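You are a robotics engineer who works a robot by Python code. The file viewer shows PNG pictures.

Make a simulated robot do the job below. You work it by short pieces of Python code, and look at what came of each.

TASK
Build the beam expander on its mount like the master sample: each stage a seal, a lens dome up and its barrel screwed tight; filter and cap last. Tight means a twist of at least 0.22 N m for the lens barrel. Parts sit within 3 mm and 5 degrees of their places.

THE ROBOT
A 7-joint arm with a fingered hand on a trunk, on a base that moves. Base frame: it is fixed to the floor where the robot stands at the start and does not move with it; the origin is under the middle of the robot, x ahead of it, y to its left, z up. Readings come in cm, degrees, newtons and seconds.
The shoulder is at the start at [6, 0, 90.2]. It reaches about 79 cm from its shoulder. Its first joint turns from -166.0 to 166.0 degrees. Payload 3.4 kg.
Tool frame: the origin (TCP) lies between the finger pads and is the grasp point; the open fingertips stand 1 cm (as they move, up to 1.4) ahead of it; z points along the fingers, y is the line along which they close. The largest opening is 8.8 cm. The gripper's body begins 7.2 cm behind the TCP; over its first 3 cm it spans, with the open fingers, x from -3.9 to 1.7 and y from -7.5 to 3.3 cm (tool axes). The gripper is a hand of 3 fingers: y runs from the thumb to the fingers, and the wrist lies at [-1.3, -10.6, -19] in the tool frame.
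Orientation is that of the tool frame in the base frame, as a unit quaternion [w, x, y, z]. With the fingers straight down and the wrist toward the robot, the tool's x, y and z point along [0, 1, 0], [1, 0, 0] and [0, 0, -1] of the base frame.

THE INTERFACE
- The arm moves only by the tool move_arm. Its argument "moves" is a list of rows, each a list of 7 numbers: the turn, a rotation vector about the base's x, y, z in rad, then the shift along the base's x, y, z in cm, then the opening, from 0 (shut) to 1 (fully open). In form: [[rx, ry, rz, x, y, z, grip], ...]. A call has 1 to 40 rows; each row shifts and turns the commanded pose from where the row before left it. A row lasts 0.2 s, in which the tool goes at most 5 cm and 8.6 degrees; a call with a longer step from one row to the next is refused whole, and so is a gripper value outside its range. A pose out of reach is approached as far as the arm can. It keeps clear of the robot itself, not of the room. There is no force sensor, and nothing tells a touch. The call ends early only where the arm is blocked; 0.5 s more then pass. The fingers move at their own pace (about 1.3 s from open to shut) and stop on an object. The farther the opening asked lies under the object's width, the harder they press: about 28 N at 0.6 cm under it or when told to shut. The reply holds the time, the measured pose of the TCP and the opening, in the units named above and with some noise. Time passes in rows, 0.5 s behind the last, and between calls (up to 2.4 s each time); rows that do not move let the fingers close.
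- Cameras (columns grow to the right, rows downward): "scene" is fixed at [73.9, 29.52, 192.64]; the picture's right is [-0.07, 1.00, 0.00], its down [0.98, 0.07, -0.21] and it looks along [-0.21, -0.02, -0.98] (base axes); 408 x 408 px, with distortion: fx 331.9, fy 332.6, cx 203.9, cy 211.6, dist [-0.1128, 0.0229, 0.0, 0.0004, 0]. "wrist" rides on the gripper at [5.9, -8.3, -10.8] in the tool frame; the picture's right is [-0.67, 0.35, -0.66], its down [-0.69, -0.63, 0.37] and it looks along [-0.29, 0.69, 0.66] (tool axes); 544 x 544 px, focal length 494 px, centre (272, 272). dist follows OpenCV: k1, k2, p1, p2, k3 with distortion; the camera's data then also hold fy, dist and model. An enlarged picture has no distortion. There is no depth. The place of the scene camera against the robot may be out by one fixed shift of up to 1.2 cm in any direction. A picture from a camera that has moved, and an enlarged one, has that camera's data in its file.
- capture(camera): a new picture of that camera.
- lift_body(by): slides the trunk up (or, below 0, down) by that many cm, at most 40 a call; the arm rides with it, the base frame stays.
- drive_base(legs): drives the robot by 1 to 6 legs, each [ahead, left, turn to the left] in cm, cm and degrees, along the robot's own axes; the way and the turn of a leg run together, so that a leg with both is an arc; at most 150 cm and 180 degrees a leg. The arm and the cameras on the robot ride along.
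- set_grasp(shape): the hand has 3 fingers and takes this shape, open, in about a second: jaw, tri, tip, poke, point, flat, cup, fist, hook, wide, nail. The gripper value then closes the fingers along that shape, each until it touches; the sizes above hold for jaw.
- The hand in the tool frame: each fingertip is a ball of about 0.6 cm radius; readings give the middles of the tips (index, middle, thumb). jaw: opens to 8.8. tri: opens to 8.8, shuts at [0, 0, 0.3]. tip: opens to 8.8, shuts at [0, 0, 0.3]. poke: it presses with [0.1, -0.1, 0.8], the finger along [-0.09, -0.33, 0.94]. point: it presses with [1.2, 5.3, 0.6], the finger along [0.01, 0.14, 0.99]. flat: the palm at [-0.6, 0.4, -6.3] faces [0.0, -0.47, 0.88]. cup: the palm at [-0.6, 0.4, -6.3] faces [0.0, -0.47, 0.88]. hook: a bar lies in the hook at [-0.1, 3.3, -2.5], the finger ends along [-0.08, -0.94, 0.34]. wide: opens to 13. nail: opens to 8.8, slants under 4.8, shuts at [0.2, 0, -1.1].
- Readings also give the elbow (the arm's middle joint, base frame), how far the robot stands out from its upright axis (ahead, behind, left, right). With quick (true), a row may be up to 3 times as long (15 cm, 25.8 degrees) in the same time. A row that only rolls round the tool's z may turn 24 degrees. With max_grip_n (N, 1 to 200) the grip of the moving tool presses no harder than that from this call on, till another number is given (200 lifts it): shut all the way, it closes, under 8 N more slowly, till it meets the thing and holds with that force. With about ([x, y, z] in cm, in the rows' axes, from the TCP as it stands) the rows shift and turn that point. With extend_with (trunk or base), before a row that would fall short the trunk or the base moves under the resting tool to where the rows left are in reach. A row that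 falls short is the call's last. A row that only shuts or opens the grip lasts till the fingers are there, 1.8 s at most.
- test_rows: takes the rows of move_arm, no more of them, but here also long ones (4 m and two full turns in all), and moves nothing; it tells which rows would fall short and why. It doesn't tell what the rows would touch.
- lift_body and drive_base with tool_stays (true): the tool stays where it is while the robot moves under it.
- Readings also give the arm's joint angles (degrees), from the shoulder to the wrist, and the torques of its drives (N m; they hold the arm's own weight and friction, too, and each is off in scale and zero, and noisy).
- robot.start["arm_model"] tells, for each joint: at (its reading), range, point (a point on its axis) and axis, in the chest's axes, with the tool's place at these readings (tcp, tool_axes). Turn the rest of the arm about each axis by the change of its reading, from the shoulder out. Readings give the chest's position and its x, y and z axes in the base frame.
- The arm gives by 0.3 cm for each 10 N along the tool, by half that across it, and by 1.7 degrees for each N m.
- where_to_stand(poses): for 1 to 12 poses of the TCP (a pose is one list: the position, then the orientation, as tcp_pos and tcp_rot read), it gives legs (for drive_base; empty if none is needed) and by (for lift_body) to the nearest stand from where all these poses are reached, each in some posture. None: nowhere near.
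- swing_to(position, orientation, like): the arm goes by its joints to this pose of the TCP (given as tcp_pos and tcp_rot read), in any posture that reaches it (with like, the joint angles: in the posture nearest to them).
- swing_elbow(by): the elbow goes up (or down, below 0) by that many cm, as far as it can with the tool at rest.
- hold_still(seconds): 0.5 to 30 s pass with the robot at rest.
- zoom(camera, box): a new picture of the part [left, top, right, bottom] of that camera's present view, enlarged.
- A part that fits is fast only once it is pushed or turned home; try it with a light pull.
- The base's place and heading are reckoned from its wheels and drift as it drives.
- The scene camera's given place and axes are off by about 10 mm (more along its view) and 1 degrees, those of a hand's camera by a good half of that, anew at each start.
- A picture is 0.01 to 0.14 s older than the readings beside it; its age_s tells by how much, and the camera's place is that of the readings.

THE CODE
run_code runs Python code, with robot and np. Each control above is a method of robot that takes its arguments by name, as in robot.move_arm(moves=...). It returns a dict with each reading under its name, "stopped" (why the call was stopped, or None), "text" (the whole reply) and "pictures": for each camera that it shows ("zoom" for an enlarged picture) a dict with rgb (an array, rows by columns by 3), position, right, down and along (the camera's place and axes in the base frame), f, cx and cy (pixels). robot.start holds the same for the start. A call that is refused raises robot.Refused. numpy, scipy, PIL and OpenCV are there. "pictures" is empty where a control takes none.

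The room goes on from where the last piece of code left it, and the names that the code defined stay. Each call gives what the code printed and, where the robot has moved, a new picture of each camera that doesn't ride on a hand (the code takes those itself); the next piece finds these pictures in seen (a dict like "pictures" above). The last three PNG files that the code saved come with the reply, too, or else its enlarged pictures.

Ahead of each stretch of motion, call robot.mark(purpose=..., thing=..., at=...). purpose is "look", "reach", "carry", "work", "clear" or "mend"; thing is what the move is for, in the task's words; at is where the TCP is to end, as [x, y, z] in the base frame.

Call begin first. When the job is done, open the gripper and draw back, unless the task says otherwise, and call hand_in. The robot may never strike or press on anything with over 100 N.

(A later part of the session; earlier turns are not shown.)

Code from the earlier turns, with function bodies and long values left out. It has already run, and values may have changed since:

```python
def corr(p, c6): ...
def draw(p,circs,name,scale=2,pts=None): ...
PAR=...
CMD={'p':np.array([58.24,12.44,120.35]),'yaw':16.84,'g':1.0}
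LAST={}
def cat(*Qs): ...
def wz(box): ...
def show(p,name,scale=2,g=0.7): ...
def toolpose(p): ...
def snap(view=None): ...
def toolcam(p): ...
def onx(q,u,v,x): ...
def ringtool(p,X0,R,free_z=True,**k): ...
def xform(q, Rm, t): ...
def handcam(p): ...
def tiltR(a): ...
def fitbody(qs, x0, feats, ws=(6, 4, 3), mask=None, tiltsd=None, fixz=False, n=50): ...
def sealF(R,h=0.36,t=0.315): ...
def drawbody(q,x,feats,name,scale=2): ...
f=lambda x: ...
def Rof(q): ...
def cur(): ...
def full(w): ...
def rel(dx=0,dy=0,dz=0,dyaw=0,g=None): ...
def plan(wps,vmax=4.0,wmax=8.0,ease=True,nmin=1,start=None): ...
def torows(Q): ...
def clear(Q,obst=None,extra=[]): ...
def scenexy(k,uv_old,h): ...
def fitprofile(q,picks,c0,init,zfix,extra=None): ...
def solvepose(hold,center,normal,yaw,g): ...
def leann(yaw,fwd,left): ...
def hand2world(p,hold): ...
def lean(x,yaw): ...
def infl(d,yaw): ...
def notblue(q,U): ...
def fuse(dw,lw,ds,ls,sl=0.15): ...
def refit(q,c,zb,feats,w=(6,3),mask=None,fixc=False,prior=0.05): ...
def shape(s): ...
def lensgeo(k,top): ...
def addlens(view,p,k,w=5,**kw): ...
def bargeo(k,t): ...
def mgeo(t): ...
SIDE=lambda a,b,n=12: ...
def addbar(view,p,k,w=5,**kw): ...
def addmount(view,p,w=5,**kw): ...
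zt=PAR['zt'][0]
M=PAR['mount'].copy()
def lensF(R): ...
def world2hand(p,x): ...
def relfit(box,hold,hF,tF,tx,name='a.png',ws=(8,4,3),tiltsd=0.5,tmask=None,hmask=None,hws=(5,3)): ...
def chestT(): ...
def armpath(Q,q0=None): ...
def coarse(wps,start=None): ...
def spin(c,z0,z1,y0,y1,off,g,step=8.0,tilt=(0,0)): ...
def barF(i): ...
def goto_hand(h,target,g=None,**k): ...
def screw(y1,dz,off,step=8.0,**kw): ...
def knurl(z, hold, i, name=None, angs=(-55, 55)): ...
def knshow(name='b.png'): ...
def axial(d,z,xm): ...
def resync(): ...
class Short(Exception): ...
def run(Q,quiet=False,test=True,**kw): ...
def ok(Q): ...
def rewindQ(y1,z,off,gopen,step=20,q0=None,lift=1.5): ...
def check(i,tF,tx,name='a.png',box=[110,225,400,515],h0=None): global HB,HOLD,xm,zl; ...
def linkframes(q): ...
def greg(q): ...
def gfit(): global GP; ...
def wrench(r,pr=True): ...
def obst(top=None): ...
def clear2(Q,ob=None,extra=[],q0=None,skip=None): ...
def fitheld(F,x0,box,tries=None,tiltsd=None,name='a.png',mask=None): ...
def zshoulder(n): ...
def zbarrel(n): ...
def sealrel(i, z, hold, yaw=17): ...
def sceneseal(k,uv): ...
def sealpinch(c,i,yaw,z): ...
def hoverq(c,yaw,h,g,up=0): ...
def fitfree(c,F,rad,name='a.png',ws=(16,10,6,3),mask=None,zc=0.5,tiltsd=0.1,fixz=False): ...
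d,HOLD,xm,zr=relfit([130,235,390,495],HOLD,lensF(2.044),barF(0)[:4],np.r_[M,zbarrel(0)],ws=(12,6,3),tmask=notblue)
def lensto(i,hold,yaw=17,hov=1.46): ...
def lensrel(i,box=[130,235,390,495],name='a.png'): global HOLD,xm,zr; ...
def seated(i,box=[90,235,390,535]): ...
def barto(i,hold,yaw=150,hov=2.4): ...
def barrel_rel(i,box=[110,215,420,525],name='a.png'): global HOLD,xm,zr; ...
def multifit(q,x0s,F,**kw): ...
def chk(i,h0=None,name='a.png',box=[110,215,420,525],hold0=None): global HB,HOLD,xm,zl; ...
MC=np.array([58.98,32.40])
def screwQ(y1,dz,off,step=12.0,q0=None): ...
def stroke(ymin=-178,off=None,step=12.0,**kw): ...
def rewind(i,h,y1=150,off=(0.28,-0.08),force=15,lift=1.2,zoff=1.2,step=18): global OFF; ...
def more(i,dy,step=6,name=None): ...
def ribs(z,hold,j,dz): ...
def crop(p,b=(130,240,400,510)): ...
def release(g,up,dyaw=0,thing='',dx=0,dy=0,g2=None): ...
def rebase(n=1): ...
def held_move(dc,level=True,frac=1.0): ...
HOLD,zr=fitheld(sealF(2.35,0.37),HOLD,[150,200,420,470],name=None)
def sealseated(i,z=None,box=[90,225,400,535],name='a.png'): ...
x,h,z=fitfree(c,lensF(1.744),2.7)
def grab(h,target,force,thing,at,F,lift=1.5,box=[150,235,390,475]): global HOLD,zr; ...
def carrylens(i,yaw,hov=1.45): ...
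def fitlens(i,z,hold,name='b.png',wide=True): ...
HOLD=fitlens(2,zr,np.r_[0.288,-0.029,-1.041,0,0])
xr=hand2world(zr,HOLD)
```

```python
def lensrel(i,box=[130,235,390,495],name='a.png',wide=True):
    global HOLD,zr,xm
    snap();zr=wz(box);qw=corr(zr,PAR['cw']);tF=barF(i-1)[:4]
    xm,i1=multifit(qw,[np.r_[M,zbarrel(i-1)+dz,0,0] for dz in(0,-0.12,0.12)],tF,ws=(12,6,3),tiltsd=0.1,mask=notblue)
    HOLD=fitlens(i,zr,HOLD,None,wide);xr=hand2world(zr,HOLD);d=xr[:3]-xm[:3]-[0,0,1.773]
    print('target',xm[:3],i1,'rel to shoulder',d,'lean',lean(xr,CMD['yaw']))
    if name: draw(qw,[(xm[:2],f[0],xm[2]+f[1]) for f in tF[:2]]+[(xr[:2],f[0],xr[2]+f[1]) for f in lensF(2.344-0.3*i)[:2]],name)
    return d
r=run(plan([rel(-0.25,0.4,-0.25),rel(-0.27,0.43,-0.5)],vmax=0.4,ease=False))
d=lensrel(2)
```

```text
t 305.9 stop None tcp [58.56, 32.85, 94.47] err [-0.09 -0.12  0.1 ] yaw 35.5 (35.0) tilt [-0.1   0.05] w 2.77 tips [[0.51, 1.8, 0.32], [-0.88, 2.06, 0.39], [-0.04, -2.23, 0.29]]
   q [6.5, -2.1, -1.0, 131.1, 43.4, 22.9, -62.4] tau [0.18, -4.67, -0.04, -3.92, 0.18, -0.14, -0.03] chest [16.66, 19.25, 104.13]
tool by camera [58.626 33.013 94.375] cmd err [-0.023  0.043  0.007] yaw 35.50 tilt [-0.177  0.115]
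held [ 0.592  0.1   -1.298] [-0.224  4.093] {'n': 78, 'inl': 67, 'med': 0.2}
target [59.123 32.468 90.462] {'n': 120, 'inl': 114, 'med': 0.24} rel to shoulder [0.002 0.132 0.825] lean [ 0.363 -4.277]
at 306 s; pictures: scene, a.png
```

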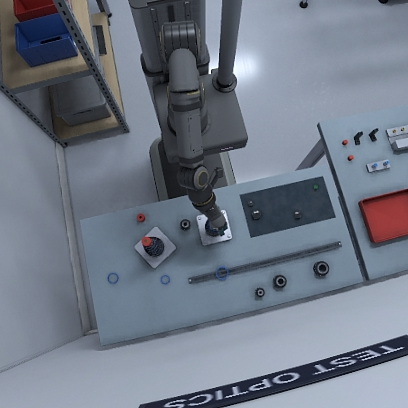

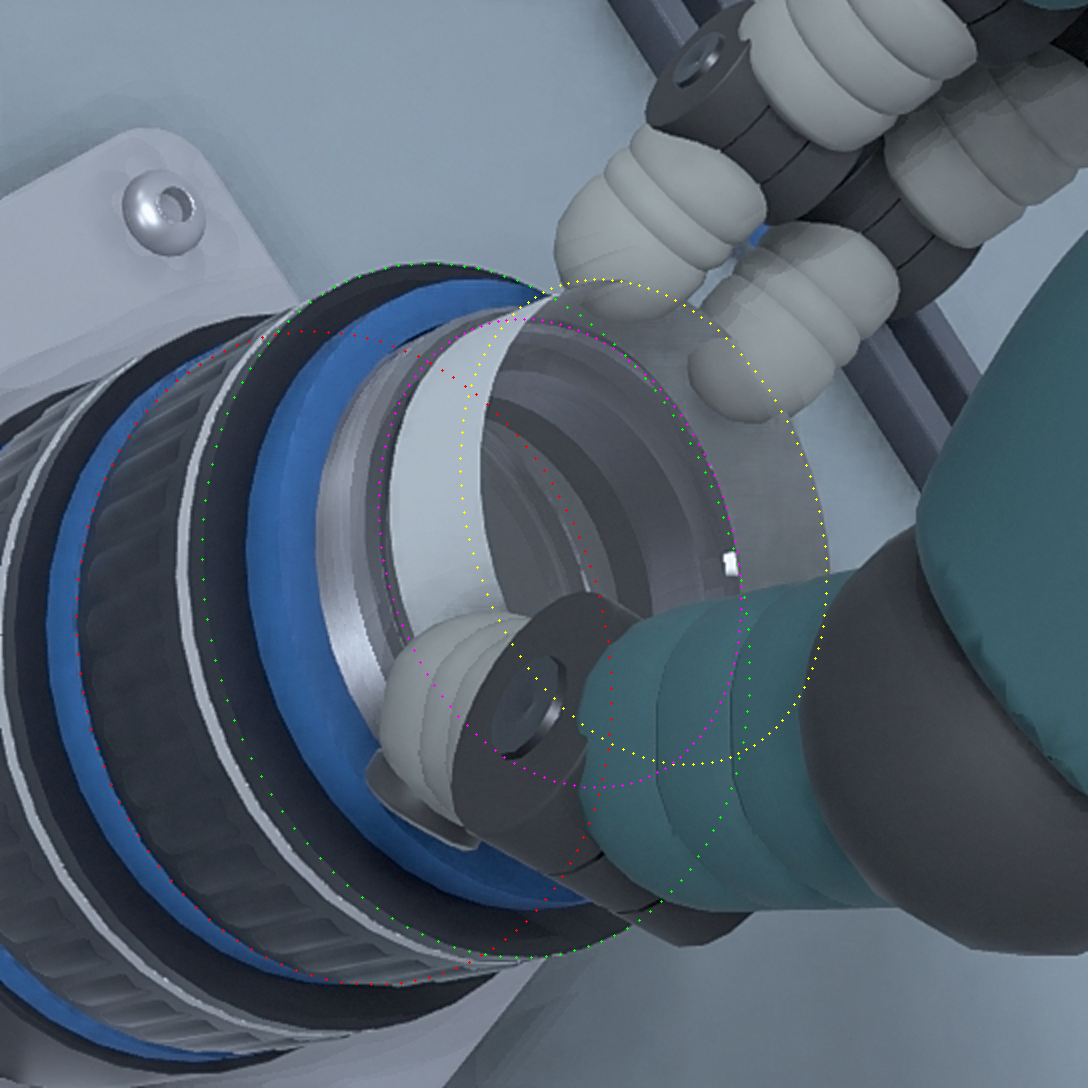

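```python
z2=wz([200,280,350,430]);show(z2,'b.png')
drawbody(handcam(zr),HOLD,lensF(1.744),'a.png')
for ts in (0.3,1,2,8):
    x,info=multifit(handcam(zr),[np.r_[0.574,-0.014,-1.136,0,0.02],HOLD],lensF(1.744),ws=(8,5,3),tiltsd=ts);xr=hand2world(zr,x);print(ts,x[:3],np.degrees(x[3:]),info,xr[:3]-xm[:3]-[0,0,1.773])
wrench(LAST)
```

```text
0.3 [ 0.251 -0.578 -0.317] [0.19  0.169] {'n': 67, 'inl': 55, 'med': 0.44} [-0.744  0.013  1.808]
1 [ 0.558  0.022 -1.194] [-0.283  3.603] {'n': 76, 'inl': 63, 'med': 0.2} [-0.081  0.113  0.929]
2 [ 0.557  0.042 -1.206] [0.059 3.864] {'n': 78, 'inl': 66, 'med': 0.2} [-0.065  0.126  0.917]
8 [ 0.561  0.057 -1.226] [0.11  4.055] {'n': 80, 'inl': 65, 'med': 0.2} [-0.051  0.131  0.897]
t 305.9 hand pushes (tool x,y,z) N [0.3 1.2 1.5] clockwise twist -0.01 +- 0.10
at 306 s; pictures: b.png, a.png
```

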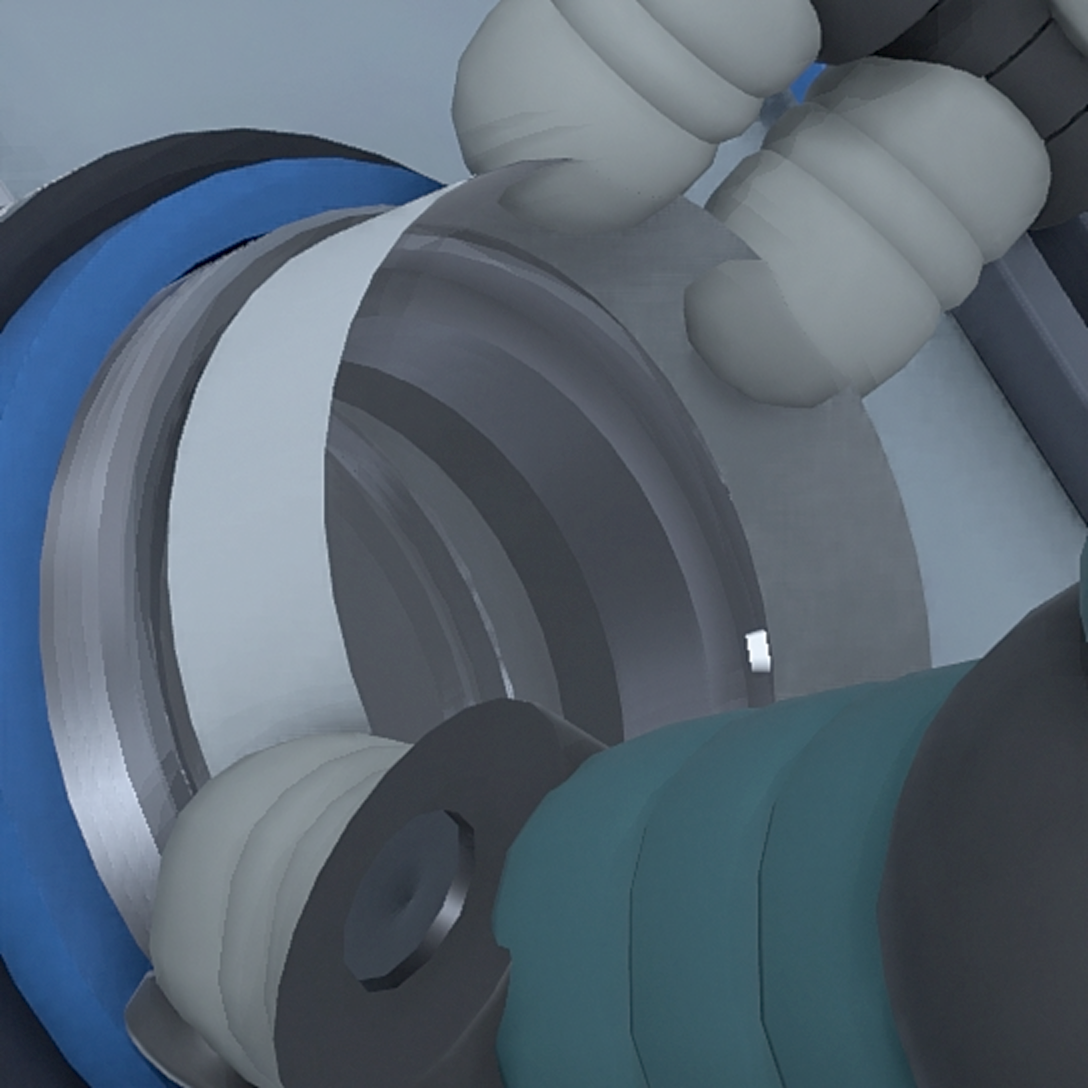

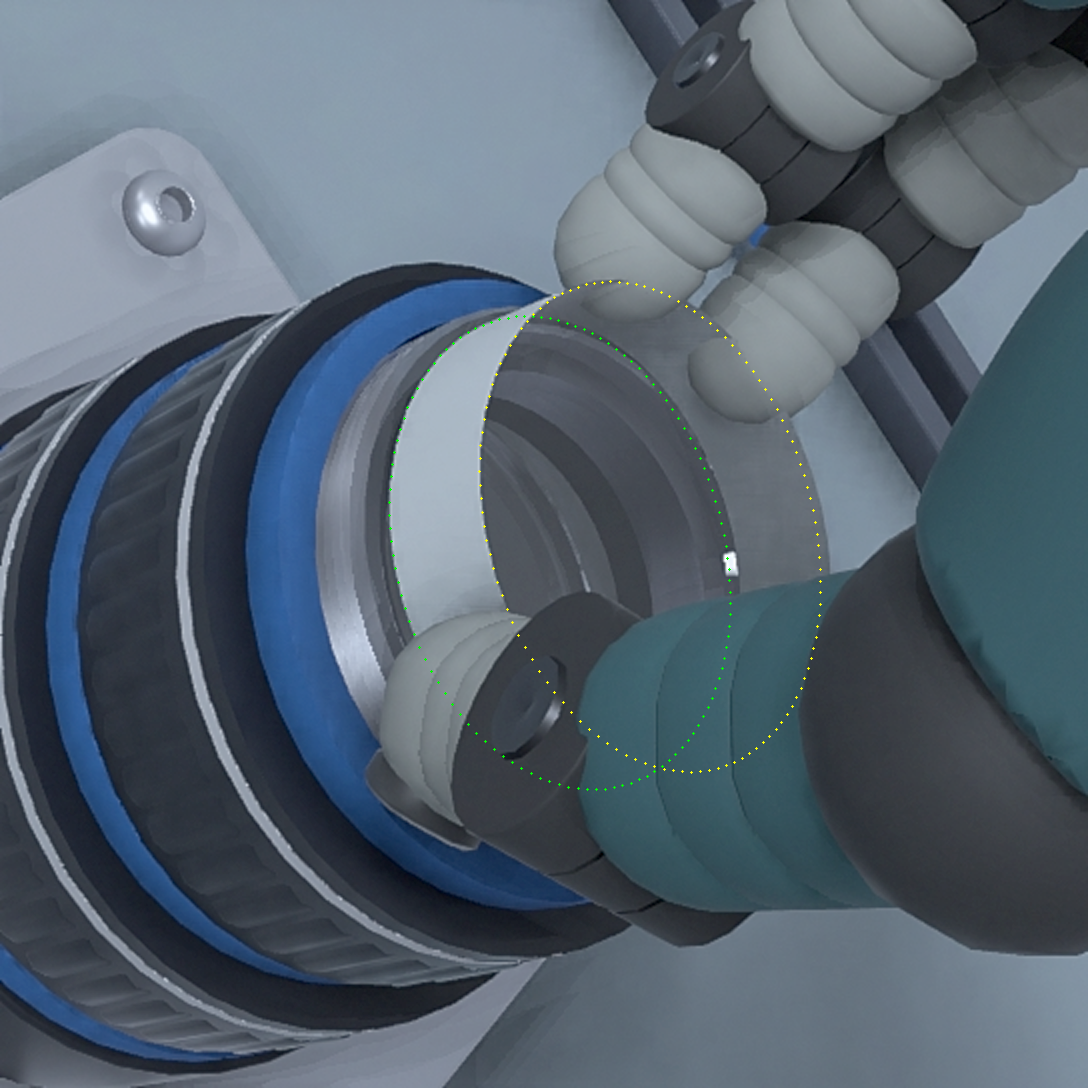

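```python
def lensF2(R): return [(R,0.98,'far','gray',0,1.2,dict(span=80)),(R,0.06,'near','gray',-1,1.2,dict(span=80)),(R,0.98,'near','gray',1,1.2,dict(span=80)),(R,0.06,'far','gray',0,1.2,dict(span=70))]
def nofinger(q,U):
    return np.ones(len(U),bool)
for zz in (zr,z2):
  for ts in (1,8):
    x,info=multifit(handcam(zz),[np.r_[0.574,-0.014,-1.136,0,0.02],np.r_[0.56,-0.03,-1.1,0,0.04],HOLD],lensF2(1.744),ws=(8,5,3),tiltsd=ts);xr=hand2world(zr,x);print(ts,x[:3],np.degrees(x[3:]),info,xr[:3]-xm[:3]-[0,0,1.773],lean(xr,35))
drawbody(handcam(z2),x,lensF2(1.744),'a.png')
```

```text
1 [ 0.516 -0.084 -1.063] [-0.59   3.039] {'n': 131, 'inl': 106, 'med': 0.29} [-0.191  0.086  1.061] [ 0.719 -3.222]
8 [ 0.515 -0.075 -1.069] [-0.429  3.178] {'n': 130, 'inl': 103, 'med': 0.25} [-0.184  0.092  1.054] [ 0.559 -3.362]
1 [ 0.529 -0.036 -1.106] [-0.167  3.217] {'n': 118, 'inl': 105, 'med': 0.24} [-0.144  0.103  1.017] [ 0.298 -3.403]
8 [ 0.528 -0.038 -1.104] [-0.161  3.267] {'n': 117, 'inl': 105, 'med': 0.23} [-0.147  0.103  1.019] [ 0.292 -3.453]
at 306 s; pictures: a.png
```

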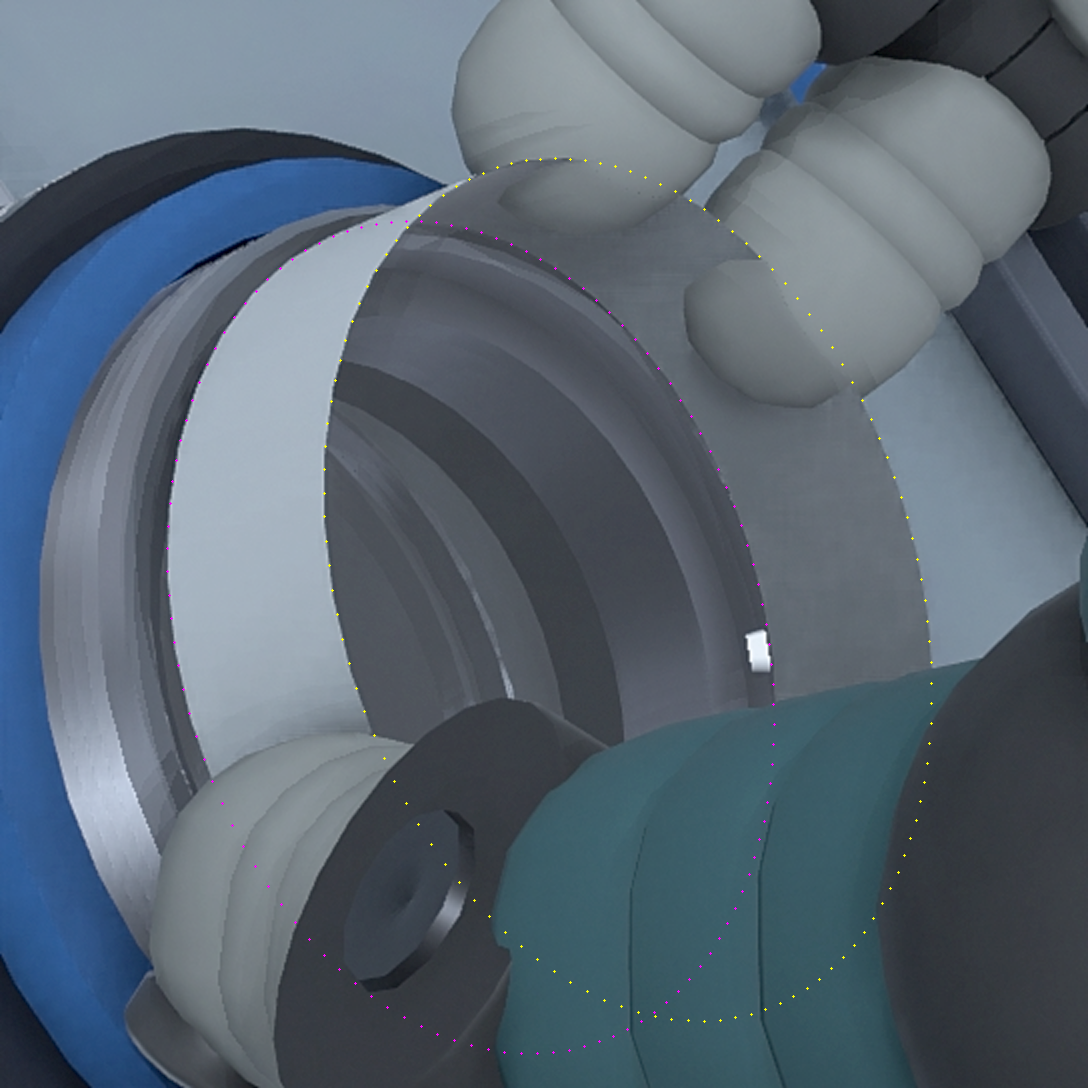

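```python
HOLD=x
def fitlens(i,z,hold,name='b.png',wide=True):
    F=lensF2(2.344-0.3*i);hq=handcam(z)
    offs=[(0,0,0)]+([(a,b,c) for a in(-0.12,0,0.12,0.25) for b in(-0.1,0,0.1) for c in(-0.1,0)] if wide else [])
    x,info=multifit(hq,[hold+np.r_[o,0,0] for o in offs],F,ws=(10,6,3),tiltsd=4)
    print('held',x[:3],np.degrees(x[3:]),info)
    if name: drawbody(hq,x,F,name)
    return x
def lensrel(i,box=[130,235,390,495],name='a.png',wide=True,box2=[195,275,355,435]):
    global HOLD,zr,xm
    snap();zr=wz(box);qw=corr(zr,PAR['cw']);tF=barF(i-1)[:4]
    xm,i1=multifit(qw,[np.r_[M,zbarrel(i-1)+dz,0,0] for dz in(0,-0.12,0.12)],tF,ws=(12,6,3),tiltsd=0.1,mask=notblue)
    HOLD=fitlens(i,wz(box2),HOLD,name,wide);xr=hand2world(zr,HOLD);d=xr[:3]-xm[:3]-[0,0,1.773]
    print('target',xm[:3],i1,'rel to shoulder',d,'lean',lean(xr,CMD['yaw']))
    return d
q=held_move(np.array([0.12,-0.085,-0.13]));print(q)
r=run(plan([q],vmax=0.15,ease=False))
d=lensrel(2)
```

```text
[58.73  32.934 94.206 35.     0.    -2.584 -2.006]
t 306.9 stop None tcp [58.66, 32.85, 94.2] err [-0.07 -0.08 -0.01] yaw 35.6 (35.0) tilt [ 1.92 -2.53] w 2.77 tips [[0.51, 1.8, 0.32], [-0.88, 2.06, 0.39], [-0.04, -2.23, 0.29]]
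   q [5.9, -2.8, 0.2, 132.3, 39.8, 19.2, -59.8] tau [-0.13, -5.11, -0.32, -4.18, 0.03, -0.15, 0.02] chest [16.66, 19.25, 104.13]
tool by camera [58.625 32.907 94.16 ] cmd err [-0.105 -0.027 -0.045] yaw 35.43 tilt [ 2.068 -2.461]
held [ 0.535 -0.027 -1.116] [-0.177  3.198] {'n': 119, 'inl': 99, 'med': 0.21}
target [59.029 32.382 90.444] {'n': 117, 'inl': 116, 'med': 0.24} rel to shoulder [0.003 0.034 0.847] lean [-0.059  0.013]
at 307 s; pictures: scene, a.png
```

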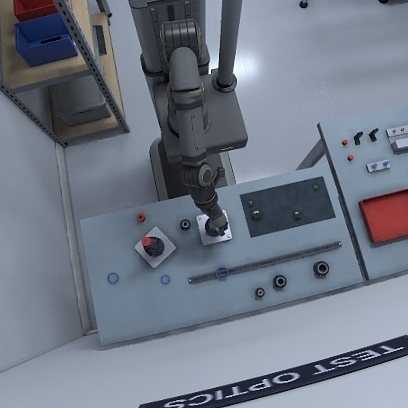

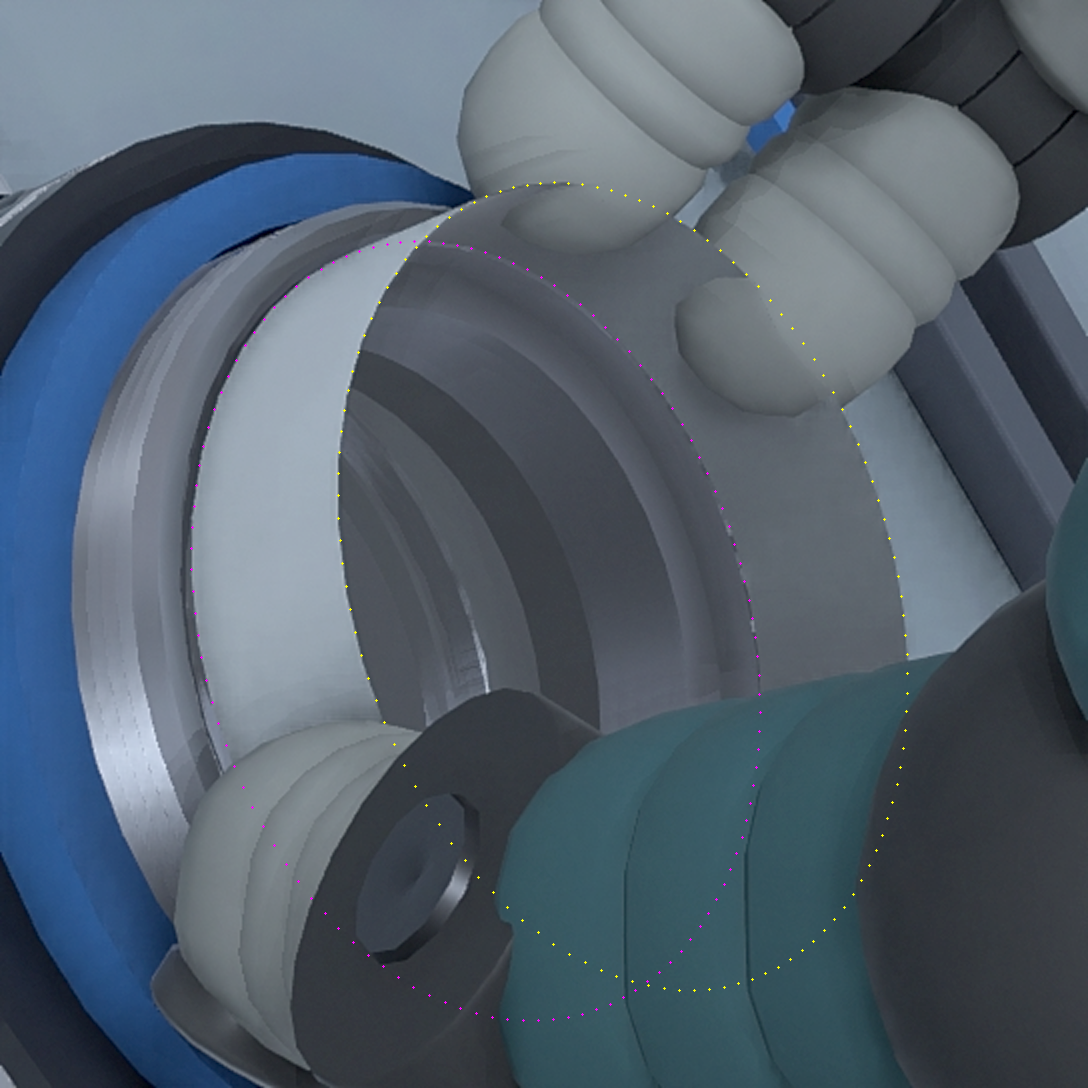

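```python
r=run(plan([rel(0,-0.025,-0.23)],vmax=0.15,ease=False));wrench(r)
d=lensrel(2,wide=False)
```

```text
t 307.8 stop None tcp [58.66, 32.87, 94.06] err [-0.07 -0.04  0.08] yaw 35.4 (35.0) tilt [ 2.12 -2.38] w 2.77 tips [[0.51, 1.8, 0.32], [-0.88, 2.06, 0.39], [-0.04, -2.23, 0.29]]
   q [5.8, -2.5, 0.0, 132.4, 40.9, 18.8, -60.9] tau [0.06, -4.46, -0.07, -4.26, 0.16, -0.2, -0.04] chest [16.66, 19.25, 104.13]
t 307.8 hand pushes (tool x,y,z) N [0.2 1.9 1.6] clockwise twist -0.05 +- 0.10
tool by camera [58.777 32.776 93.924] cmd err [ 0.047 -0.133 -0.051] yaw 35.40 tilt [ 2.137 -2.394]
held [ 0.567  0.013 -1.16 ] [-0.184  2.963] {'n': 81, 'inl': 63, 'med': 0.24}
target [59.122 32.26  90.421] {'n': 117, 'inl': 115, 'med': 0.24} rel to shoulder [0.116 0.02  0.591] lean [-0.151  0.233]
at 308 s; pictures: scene, a.png
```

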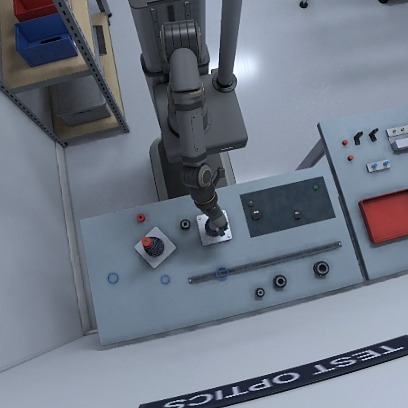

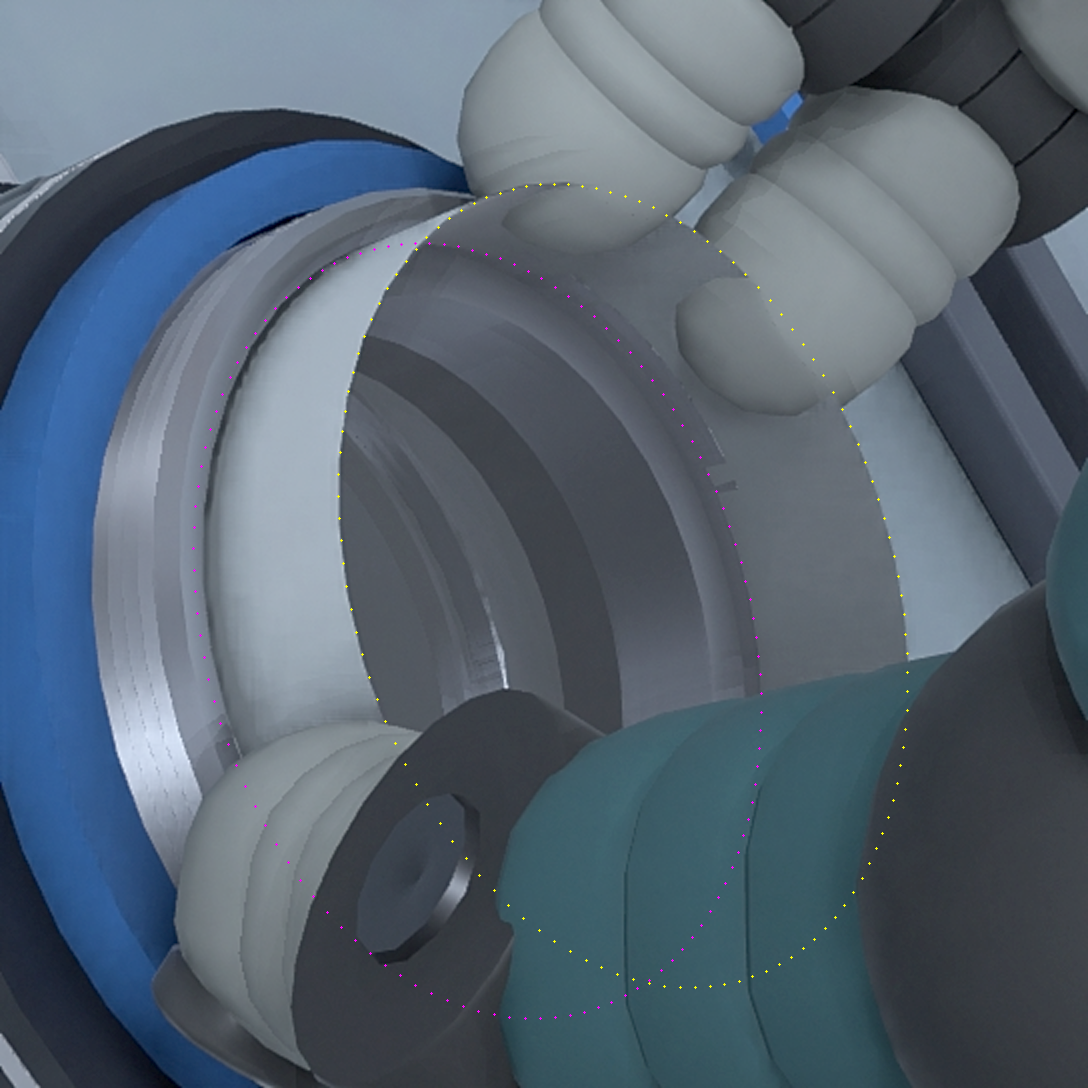

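```python
r=release(0.52,2.4,2,'third lens',g2=0.62)
def seated(i,box=[90,235,390,535]):
    snap();z=wz(box);qw=corr(z,PAR['cw']);F=barF(i-1)[:4]
    xb,info=multifit(qw,[np.r_[M,zbarrel(i-1)+dz,0,0] for dz in(0,-0.12,0.12)],F,ws=(12,6,3),tiltsd=0.1,mask=notblue)
    R=2.344-0.3*i;L=[lensF2(R)[0],lensF2(R)[2]]
    xl,i2=multifit(qw,[np.r_[xb[:3]+[0,0,1.773+0.6+dz],0,0] for dz in (0,0.1)],L,ws=(6,4,3),tiltsd=3)
    print('lens',xl[:3]-xb[:3]-[0,0,1.773],np.degrees(xl[3:]),i2);axial(xl[:3]-xb[:3]-[0,0,1.773],z,xl)
    draw(qw,[(xb[:2],R,xb[2]+1.773+0.6+0.98)],'a.png');return z
z=seated(2)
```

```text
t 310.0 stop None tcp [58.69, 32.99, 96.32] err [-0.04  0.08 -0.06] yaw 37.5 (37.0) tilt [-0.1   0.05] w 5.41 tips [[0.55, 3.3, 0.25], [-0.96, 3.33, 0.31], [0.02, -3.36, 0.28]]
   q [6.9, -3.8, -1.3, 128.7, 39.6, 27.4, -60.1] tau [0.92, -5.24, -0.47, -4.53, 0.15, -0.03, -0.03] chest [16.66, 19.25, 104.13]
tool by camera [58.848 32.875 96.389] cmd err [ 0.117 -0.034  0.013] yaw 37.53 tilt [-0.112  0.168]
lens [0.08  0.026 0.575] [ 0.216 -0.268] {'n': 68, 'inl': 63, 'med': 0.12}
on axis: height 0.676, side 0.025
at 310 s; pictures: scene, a.png
```

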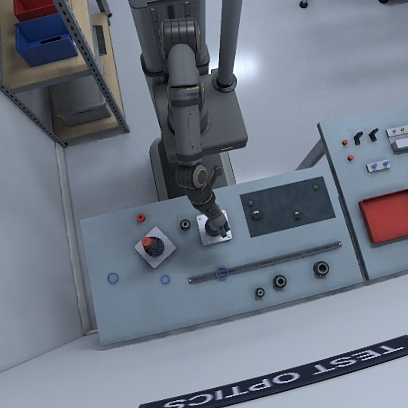

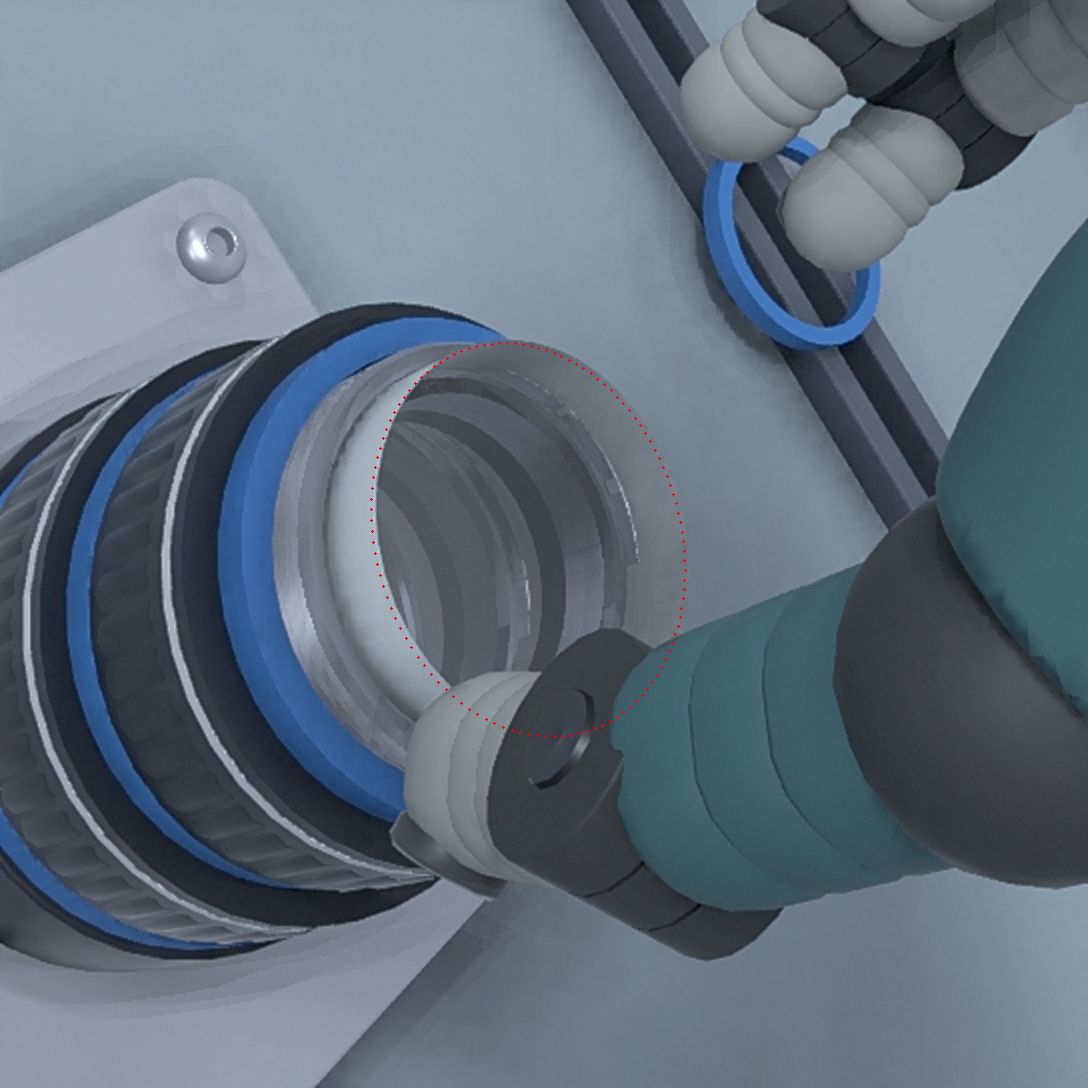

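```python
c=np.r_[PAR['barE'],zt];g=(4.7+1.3)/8.8;y=45.
q=hoverq(c,y,(0.2,-0.05,-1.3),g,3.0);q0=cur()
robot.mark(purpose='reach',thing='third lens barrel',at=list(q[:3]-[0,0,3.0]))
Q=plan([np.r_[q0[:2]+(q[:2]-q0[:2])*0.2,96.8,39,0.65,0,0],np.r_[q0[:2]+(q[:2]-q0[:2])*0.92,91.8,y,g,0,0],q])
Qd=cat(Q,plan([q-[0,0,3.2,0,0,0,0]],start=q));t=robot.test_rows(moves=torows(Qd))['text'];print(t[:200],clear2(Qd,skip=(1,99)))
if t.startswith('every'):
    r=run(Q);x,h,z=fitfree(c,barF(2),3.3,zc=1.2)
```

```text
every row is in reach
fingertips at the last pose, as now bent (base frame): [[72.0, 70.7, 85.9], [73.0, 69.7, 85.9], [67.7, 65.6, 85.9]] ('n', 12, 'sample', (15.5, 0, [-1, -6.5, -13.5]), 'stack', (1.4, 0, [0, np.float64(-3.3722736261659176), 0.0]), 'forearm', (16.8, 12), 'ikerr', 0.0, array([-27.,  69.,  -2.,  37.,   4.,  37.,  -3.]))
t 313.4 stop None tcp [70.19, 67.88, 89.33] err [ 0.12 -0.19  0.  ] yaw 45.1 (45.0) tilt [-0.3  -0.12] w 6.01 tips [[0.46, 3.64, 0.23], [-0.9, 3.52, 0.31], [-0.05, -3.65, 0.31]]
   q [-27.0, 67.2, -2.8, 34.1, 5.4, 42.1, -4.2] tau [0.74, -14.45, -0.13, -4.7, 0.04, -0.41, -0.07] chest [16.67, 19.47, 104.14]
tool by camera [70.149 68.056 89.309] cmd err [ 0.079 -0.015 -0.017] yaw 45.18 tilt [-0.487 -0.11 ]
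world [70.139 68.054 85.   ] {'n': 245, 'inl': 238, 'med': 0.24} hand [-0.027 -0.045 -4.293]
at 313 s; pictures: scene, a.png
```

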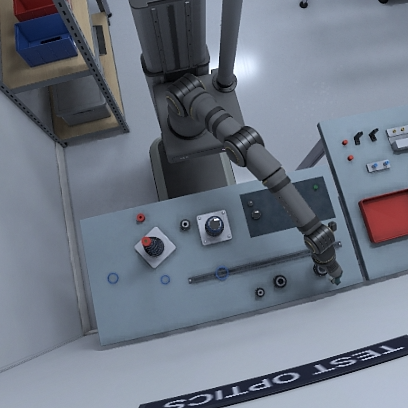

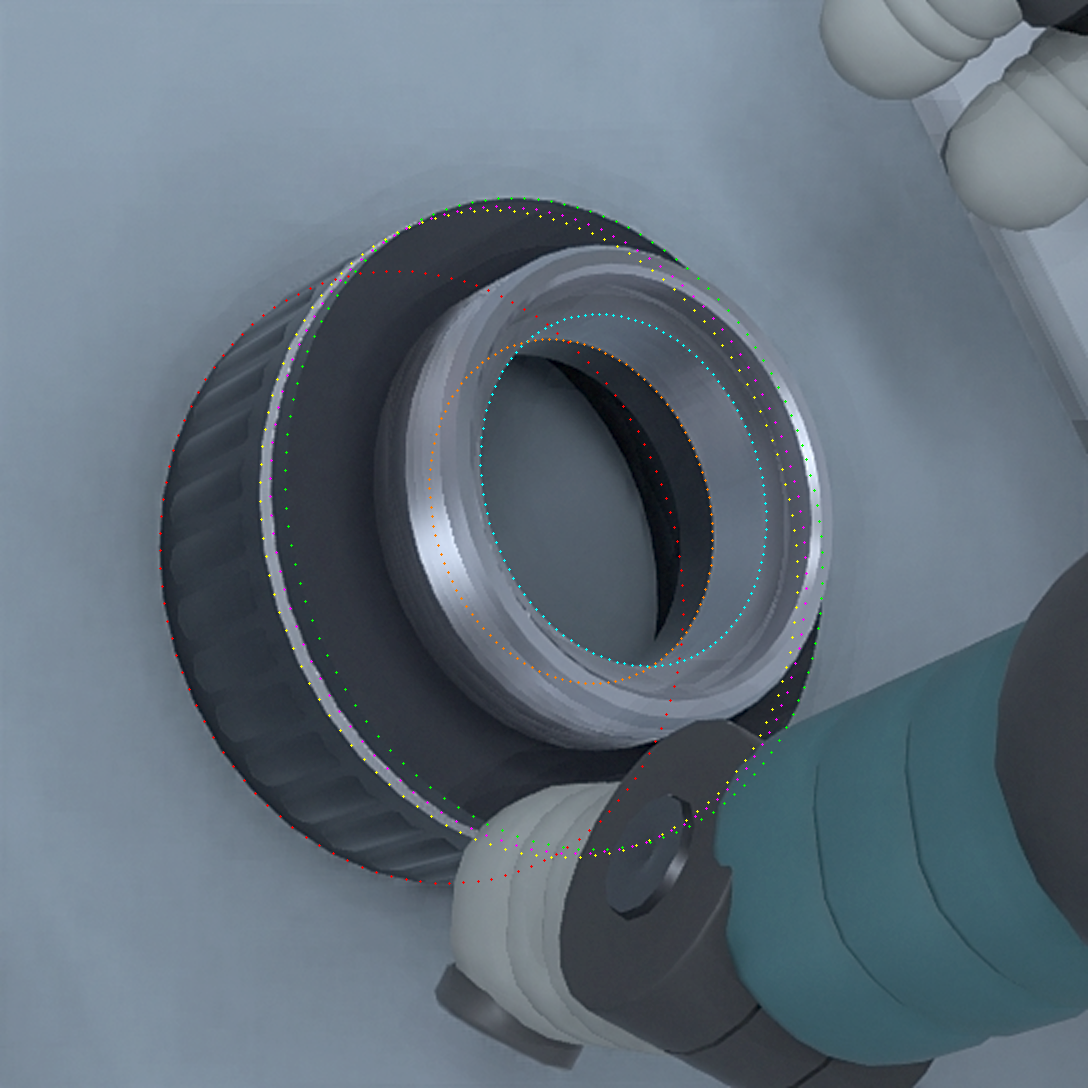

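```python
grab(h,(0.18,-0.05,-1.3),15,'third lens barrel',[M[0],M[1],zshoulder(2)+2.1],barF(2),lift=2.0,box=[120,215,420,515])
def carrybarQ(i,yaw,hov=2.5):
    q=barto(i,HOLD,yaw,hov);q[:2]+=MC-M;q0=cur();u=q[:2]-q0[:2];L=np.linalg.norm(u);y0=q0[3]
    W=[np.r_[q0[:2]+u*0.2,q0[2]+(q[2]+1.6-q0[2])*0.6,y0+(yaw-y0)*0.17,q0[4],0,0],np.r_[q[:2]-u/L*min(7,L*0.4),q[2]+1.6,y0+(yaw-y0)*0.68,q0[4],0,0],np.r_[q[:2],q[2]+0.8,yaw-7,q0[4],0,0],np.r_[q[:4],q0[4],0,0]]
    return plan(W,vmax=3.5)
for y in (180,190,200):
    Q=carrybarQ(2,float(y));t=robot.test_rows(moves=torows(Q))['text'];print(y,t[:200],clear2(Q,skip=(0,len(Q)-4)))
```

```text
[69.927 68.221 86.332 45.     0.682  0.     0.   ]
t 316.0 stop None tcp [70.05, 68.1, 86.47] err [ 0.12 -0.12  0.14] yaw 45.1 (45.0) tilt [-0.3  -0.12] w 3.95 tips [[0.5, 2.35, 0.33], [-0.99, 2.44, 0.33], [0.04, -2.82, 0.17]]
   q [-27.3, 68.9, -2.7, 36.2, 5.3, 38.3, -4.1] tau [0.28, -14.43, -0.38, -4.98, 0.02, -0.34, 0.0] chest [16.68, 19.48, 104.13]
t 316.9 stop None tcp [69.93, 68.27, 88.5] err [0.   0.05 0.17] yaw 45.1 (45.0) tilt [-0.3  -0.12] w 3.8 tips [[0.52, 2.38, 0.27], [-1.04, 2.4, 0.32], [0.0, -2.84, 0.28]]
   q [-27.4, 67.5, -2.8, 35.0, 5.2, 40.8, -3.8] tau [0.22, -13.9, -0.36, -5.22, 0.01, -0.29, 0.0] chest [16.68, 19.48, 104.13]
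tool by camera [69.98  68.272 88.411] cmd err [0.053 0.052 0.079] yaw 44.95 tilt [-0.361 -0.126]
held [ 0.286 -0.134 -1.441] [ 0.078 -0.51 ] {'n': 205, 'inl': 204, 'med': 0.24}
180 every row is in reach
fingertips at the last pose, as now bent (base frame): [[56.5, 31.4, 96.1], [56.5, 33.0, 96.0], [61.7, 32.1, 96.1]] ('n', 18, 'sample', (8.9, 16, [5.9, -8.3, -10.8]), 'stack', (2.2, 14, [0, np.float64(0.6), 0.0]), 'forearm', (15.9, 16), 'ikerr', 0.0, array([  36.,   49.,   56.,   74.,  -18.,  107., -143.]))
190 every row is in reach
fingertips at the last pose, as now bent (base frame): [[56.7, 31.0, 96.0], [56.4, 32.6, 96.0], [61.7, 32.6, 96.0]] ('n', 20, 'sample', (9.9, 17, [5.9, -8.3, -10.8]), 'stack', (2.0, 16, [0, np.float64(0.6), 0.0]), 'forearm', (16.6, 17), 'ikerr', 0.0, array([  35.,   51.,   59.,   74.,  -24.,  110., -150.]))
200 every row is in reach
fingertips at the last pose, as now bent (base frame): [[56.9, 30.6, 96.1], [56.4, 32.1, 96.1], [61.6, 33.0, 96.1]] ('n', 21, 'sample', (11.1, 18, [5.9, -8.3, -10.8]), 'stack', (2.0, 17, [0, np.float64(0.6), 0.0]), 'forearm', (17.2, 17), 'ikerr', 0.0, array([  33.,   51.,   60.,   74.,  -30.,  113., -157.]))
at 317 s; pictures: scene, a.png
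```

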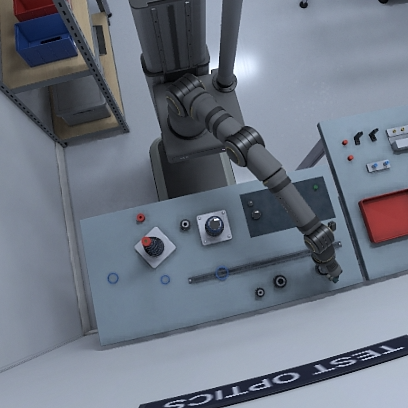

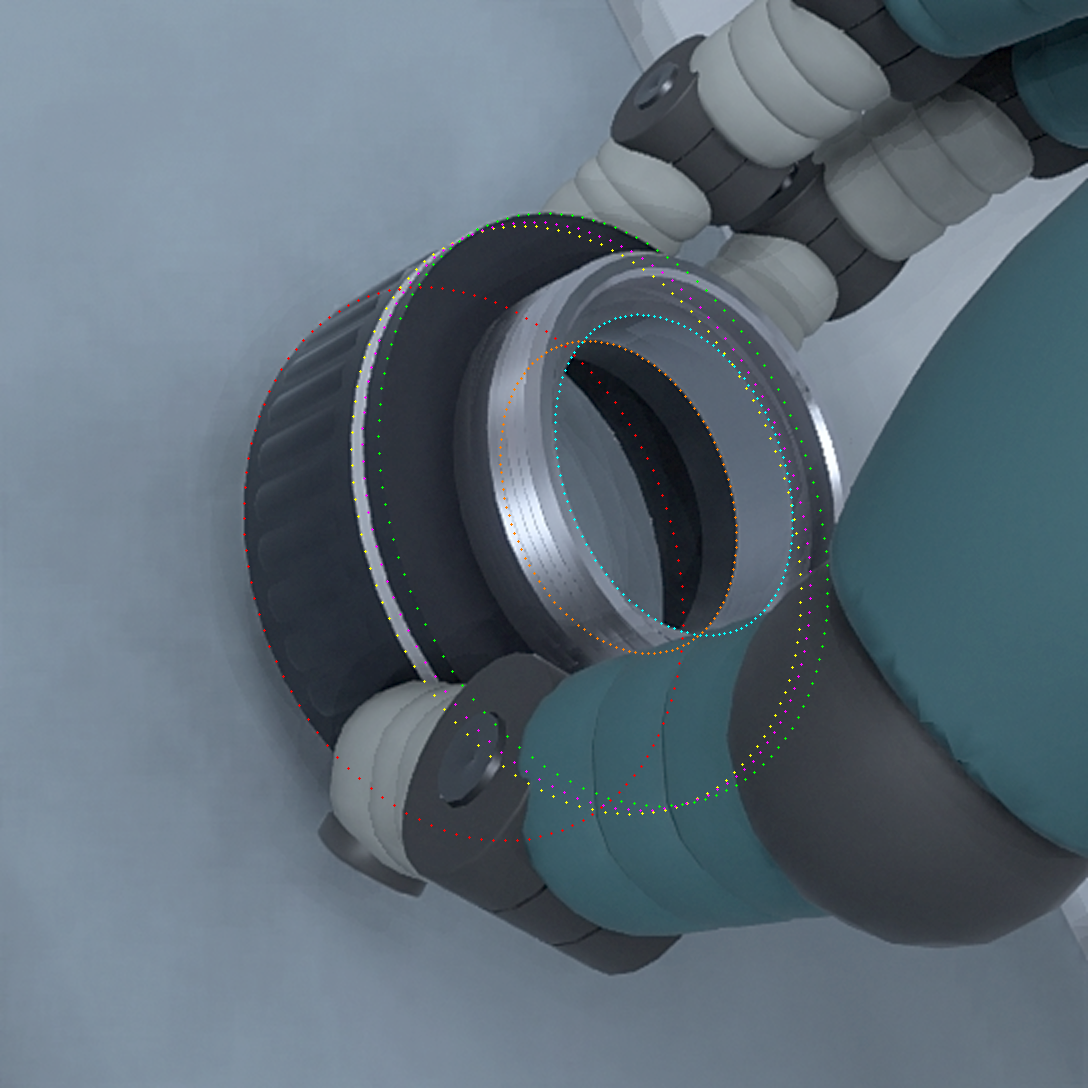

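```python
def barrel_rel(i,box=[110,215,420,525],name='a.png'):
    global HOLD,zr,xm
    snap();zr=wz(box);qw=corr(zr,PAR['cw']);tF=barF(i-1)[:4]
    HOLD,i2=multifit(handcam(zr),[HOLD+np.r_[o,0,0] for o in [(0,0,0),(0.15,0,0),(0.3,0,0),(0,0,-0.15),(0.15,0,-0.15)]],barF(i),ws=(8,5,3),tiltsd=2.0)
    xm,i1=multifit(qw,[np.r_[M+o[:2],zbarrel(i-1)+o[2],0,0] for o in np.array([(0,0,0),(-0.2,0,0),(-0.2,0,-0.12),(-0.2,0,0.12),(0,0,-0.12),(-0.35,0,0)])],tF,ws=(12,6,3),tiltsd=0.1,mask=notblue)
    xr=hand2world(zr,HOLD);d=xr[:3]-xm[:3]-[0,0,1.773]
    print('target',xm[:3],i1,'held',HOLD[:3],np.degrees(HOLD[3:]),i2);print('rel to shoulder',d,'lean',lean(xr,CMD['yaw']))
    if name: draw(qw,[(xm[:2],f[0],xm[2]+f[1]) for f in tF]+[(xr[:2],f[0],xr[2]+f[1]) for f in barF(i)],name)
    return d
r=run(carrybarQ(2,200.));d=barrel_rel(2)
```

```text
t 322.1 stop None tcp [58.99, 32.01, 96.42] err [ 0.04 -0.08  0.1 ] yaw 200.4 (200.0) tilt [ 0.09 -0.07] w 3.74 tips [[0.36, 2.43, 0.27], [-0.85, 2.36, 0.34], [0.16, -2.85, 0.25]]
   q [21.7, 41.7, 37.5, 73.7, -17.3, 108.7, -167.4] tau [-0.13, -9.91, 2.06, -3.67, 0.04, 0.52, 0.05] chest [16.67, 19.29, 104.06]
tool by camera [58.789 31.981 96.47 ] cmd err [-0.163 -0.104  0.152] yaw -159.66 tilt [0.179 0.086]
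target [58.774 32.331 90.562] {'n': 129, 'inl': 113, 'med': 0.23} held [ 0.259 -0.157 -1.51 ] [-0.05   1.963] {'n': 205, 'inl': 199, 'med': 0.25}
rel to shoulder [-0.004 -0.036  2.611] lean [ 0.283 -1.939]
at 322 s; pictures: scene, a.png
```

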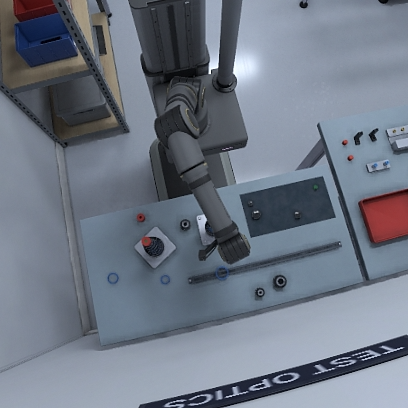

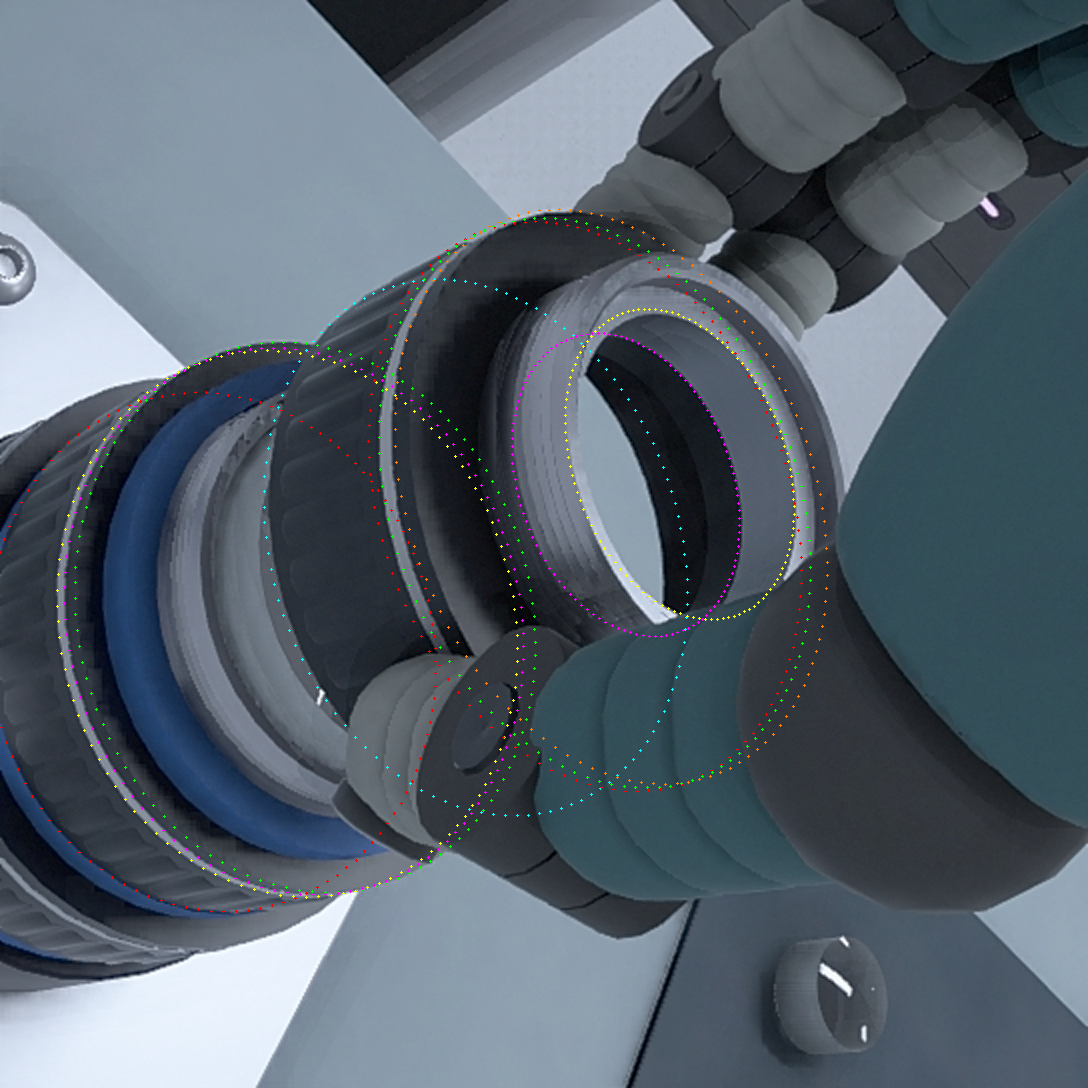

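```python
r=run(plan([rel(0,0.03,-0.6),rel(0,0.03,-1.5)],vmax=0.55,ease=False));d=barrel_rel(2)
```

```text
t 323.2 stop None tcp [59.0, 32.1, 94.9] err [ 0.05 -0.02  0.08] yaw 200.2 (200.0) tilt [ 0.09 -0.07] w 3.74 tips [[0.52, 2.3, 0.37], [-0.85, 2.36, 0.34], [-0.03, -2.79, 0.38]]
   q [21.4, 43.1, 37.1, 74.4, -17.8, 106.8, -167.1] tau [0.19, -10.17, 1.94, -3.43, -0.02, 0.54, 0.03] chest [16.67, 19.29, 104.06]
tool by camera [58.921 32.061 94.961] cmd err [-0.031 -0.054  0.142] yaw -159.66 tilt [ 0.133 -0.073]
target [58.834 32.238 90.568] {'n': 119, 'inl': 109, 'med': 0.23} held [ 0.268 -0.156 -1.507] [-0.244  1.861] {'n': 208, 'inl': 197, 'med': 0.24}
rel to shoulder [0.062 0.14  1.097] lean [ 0.379 -1.968]
at 323 s; pictures: scene, a.png
```

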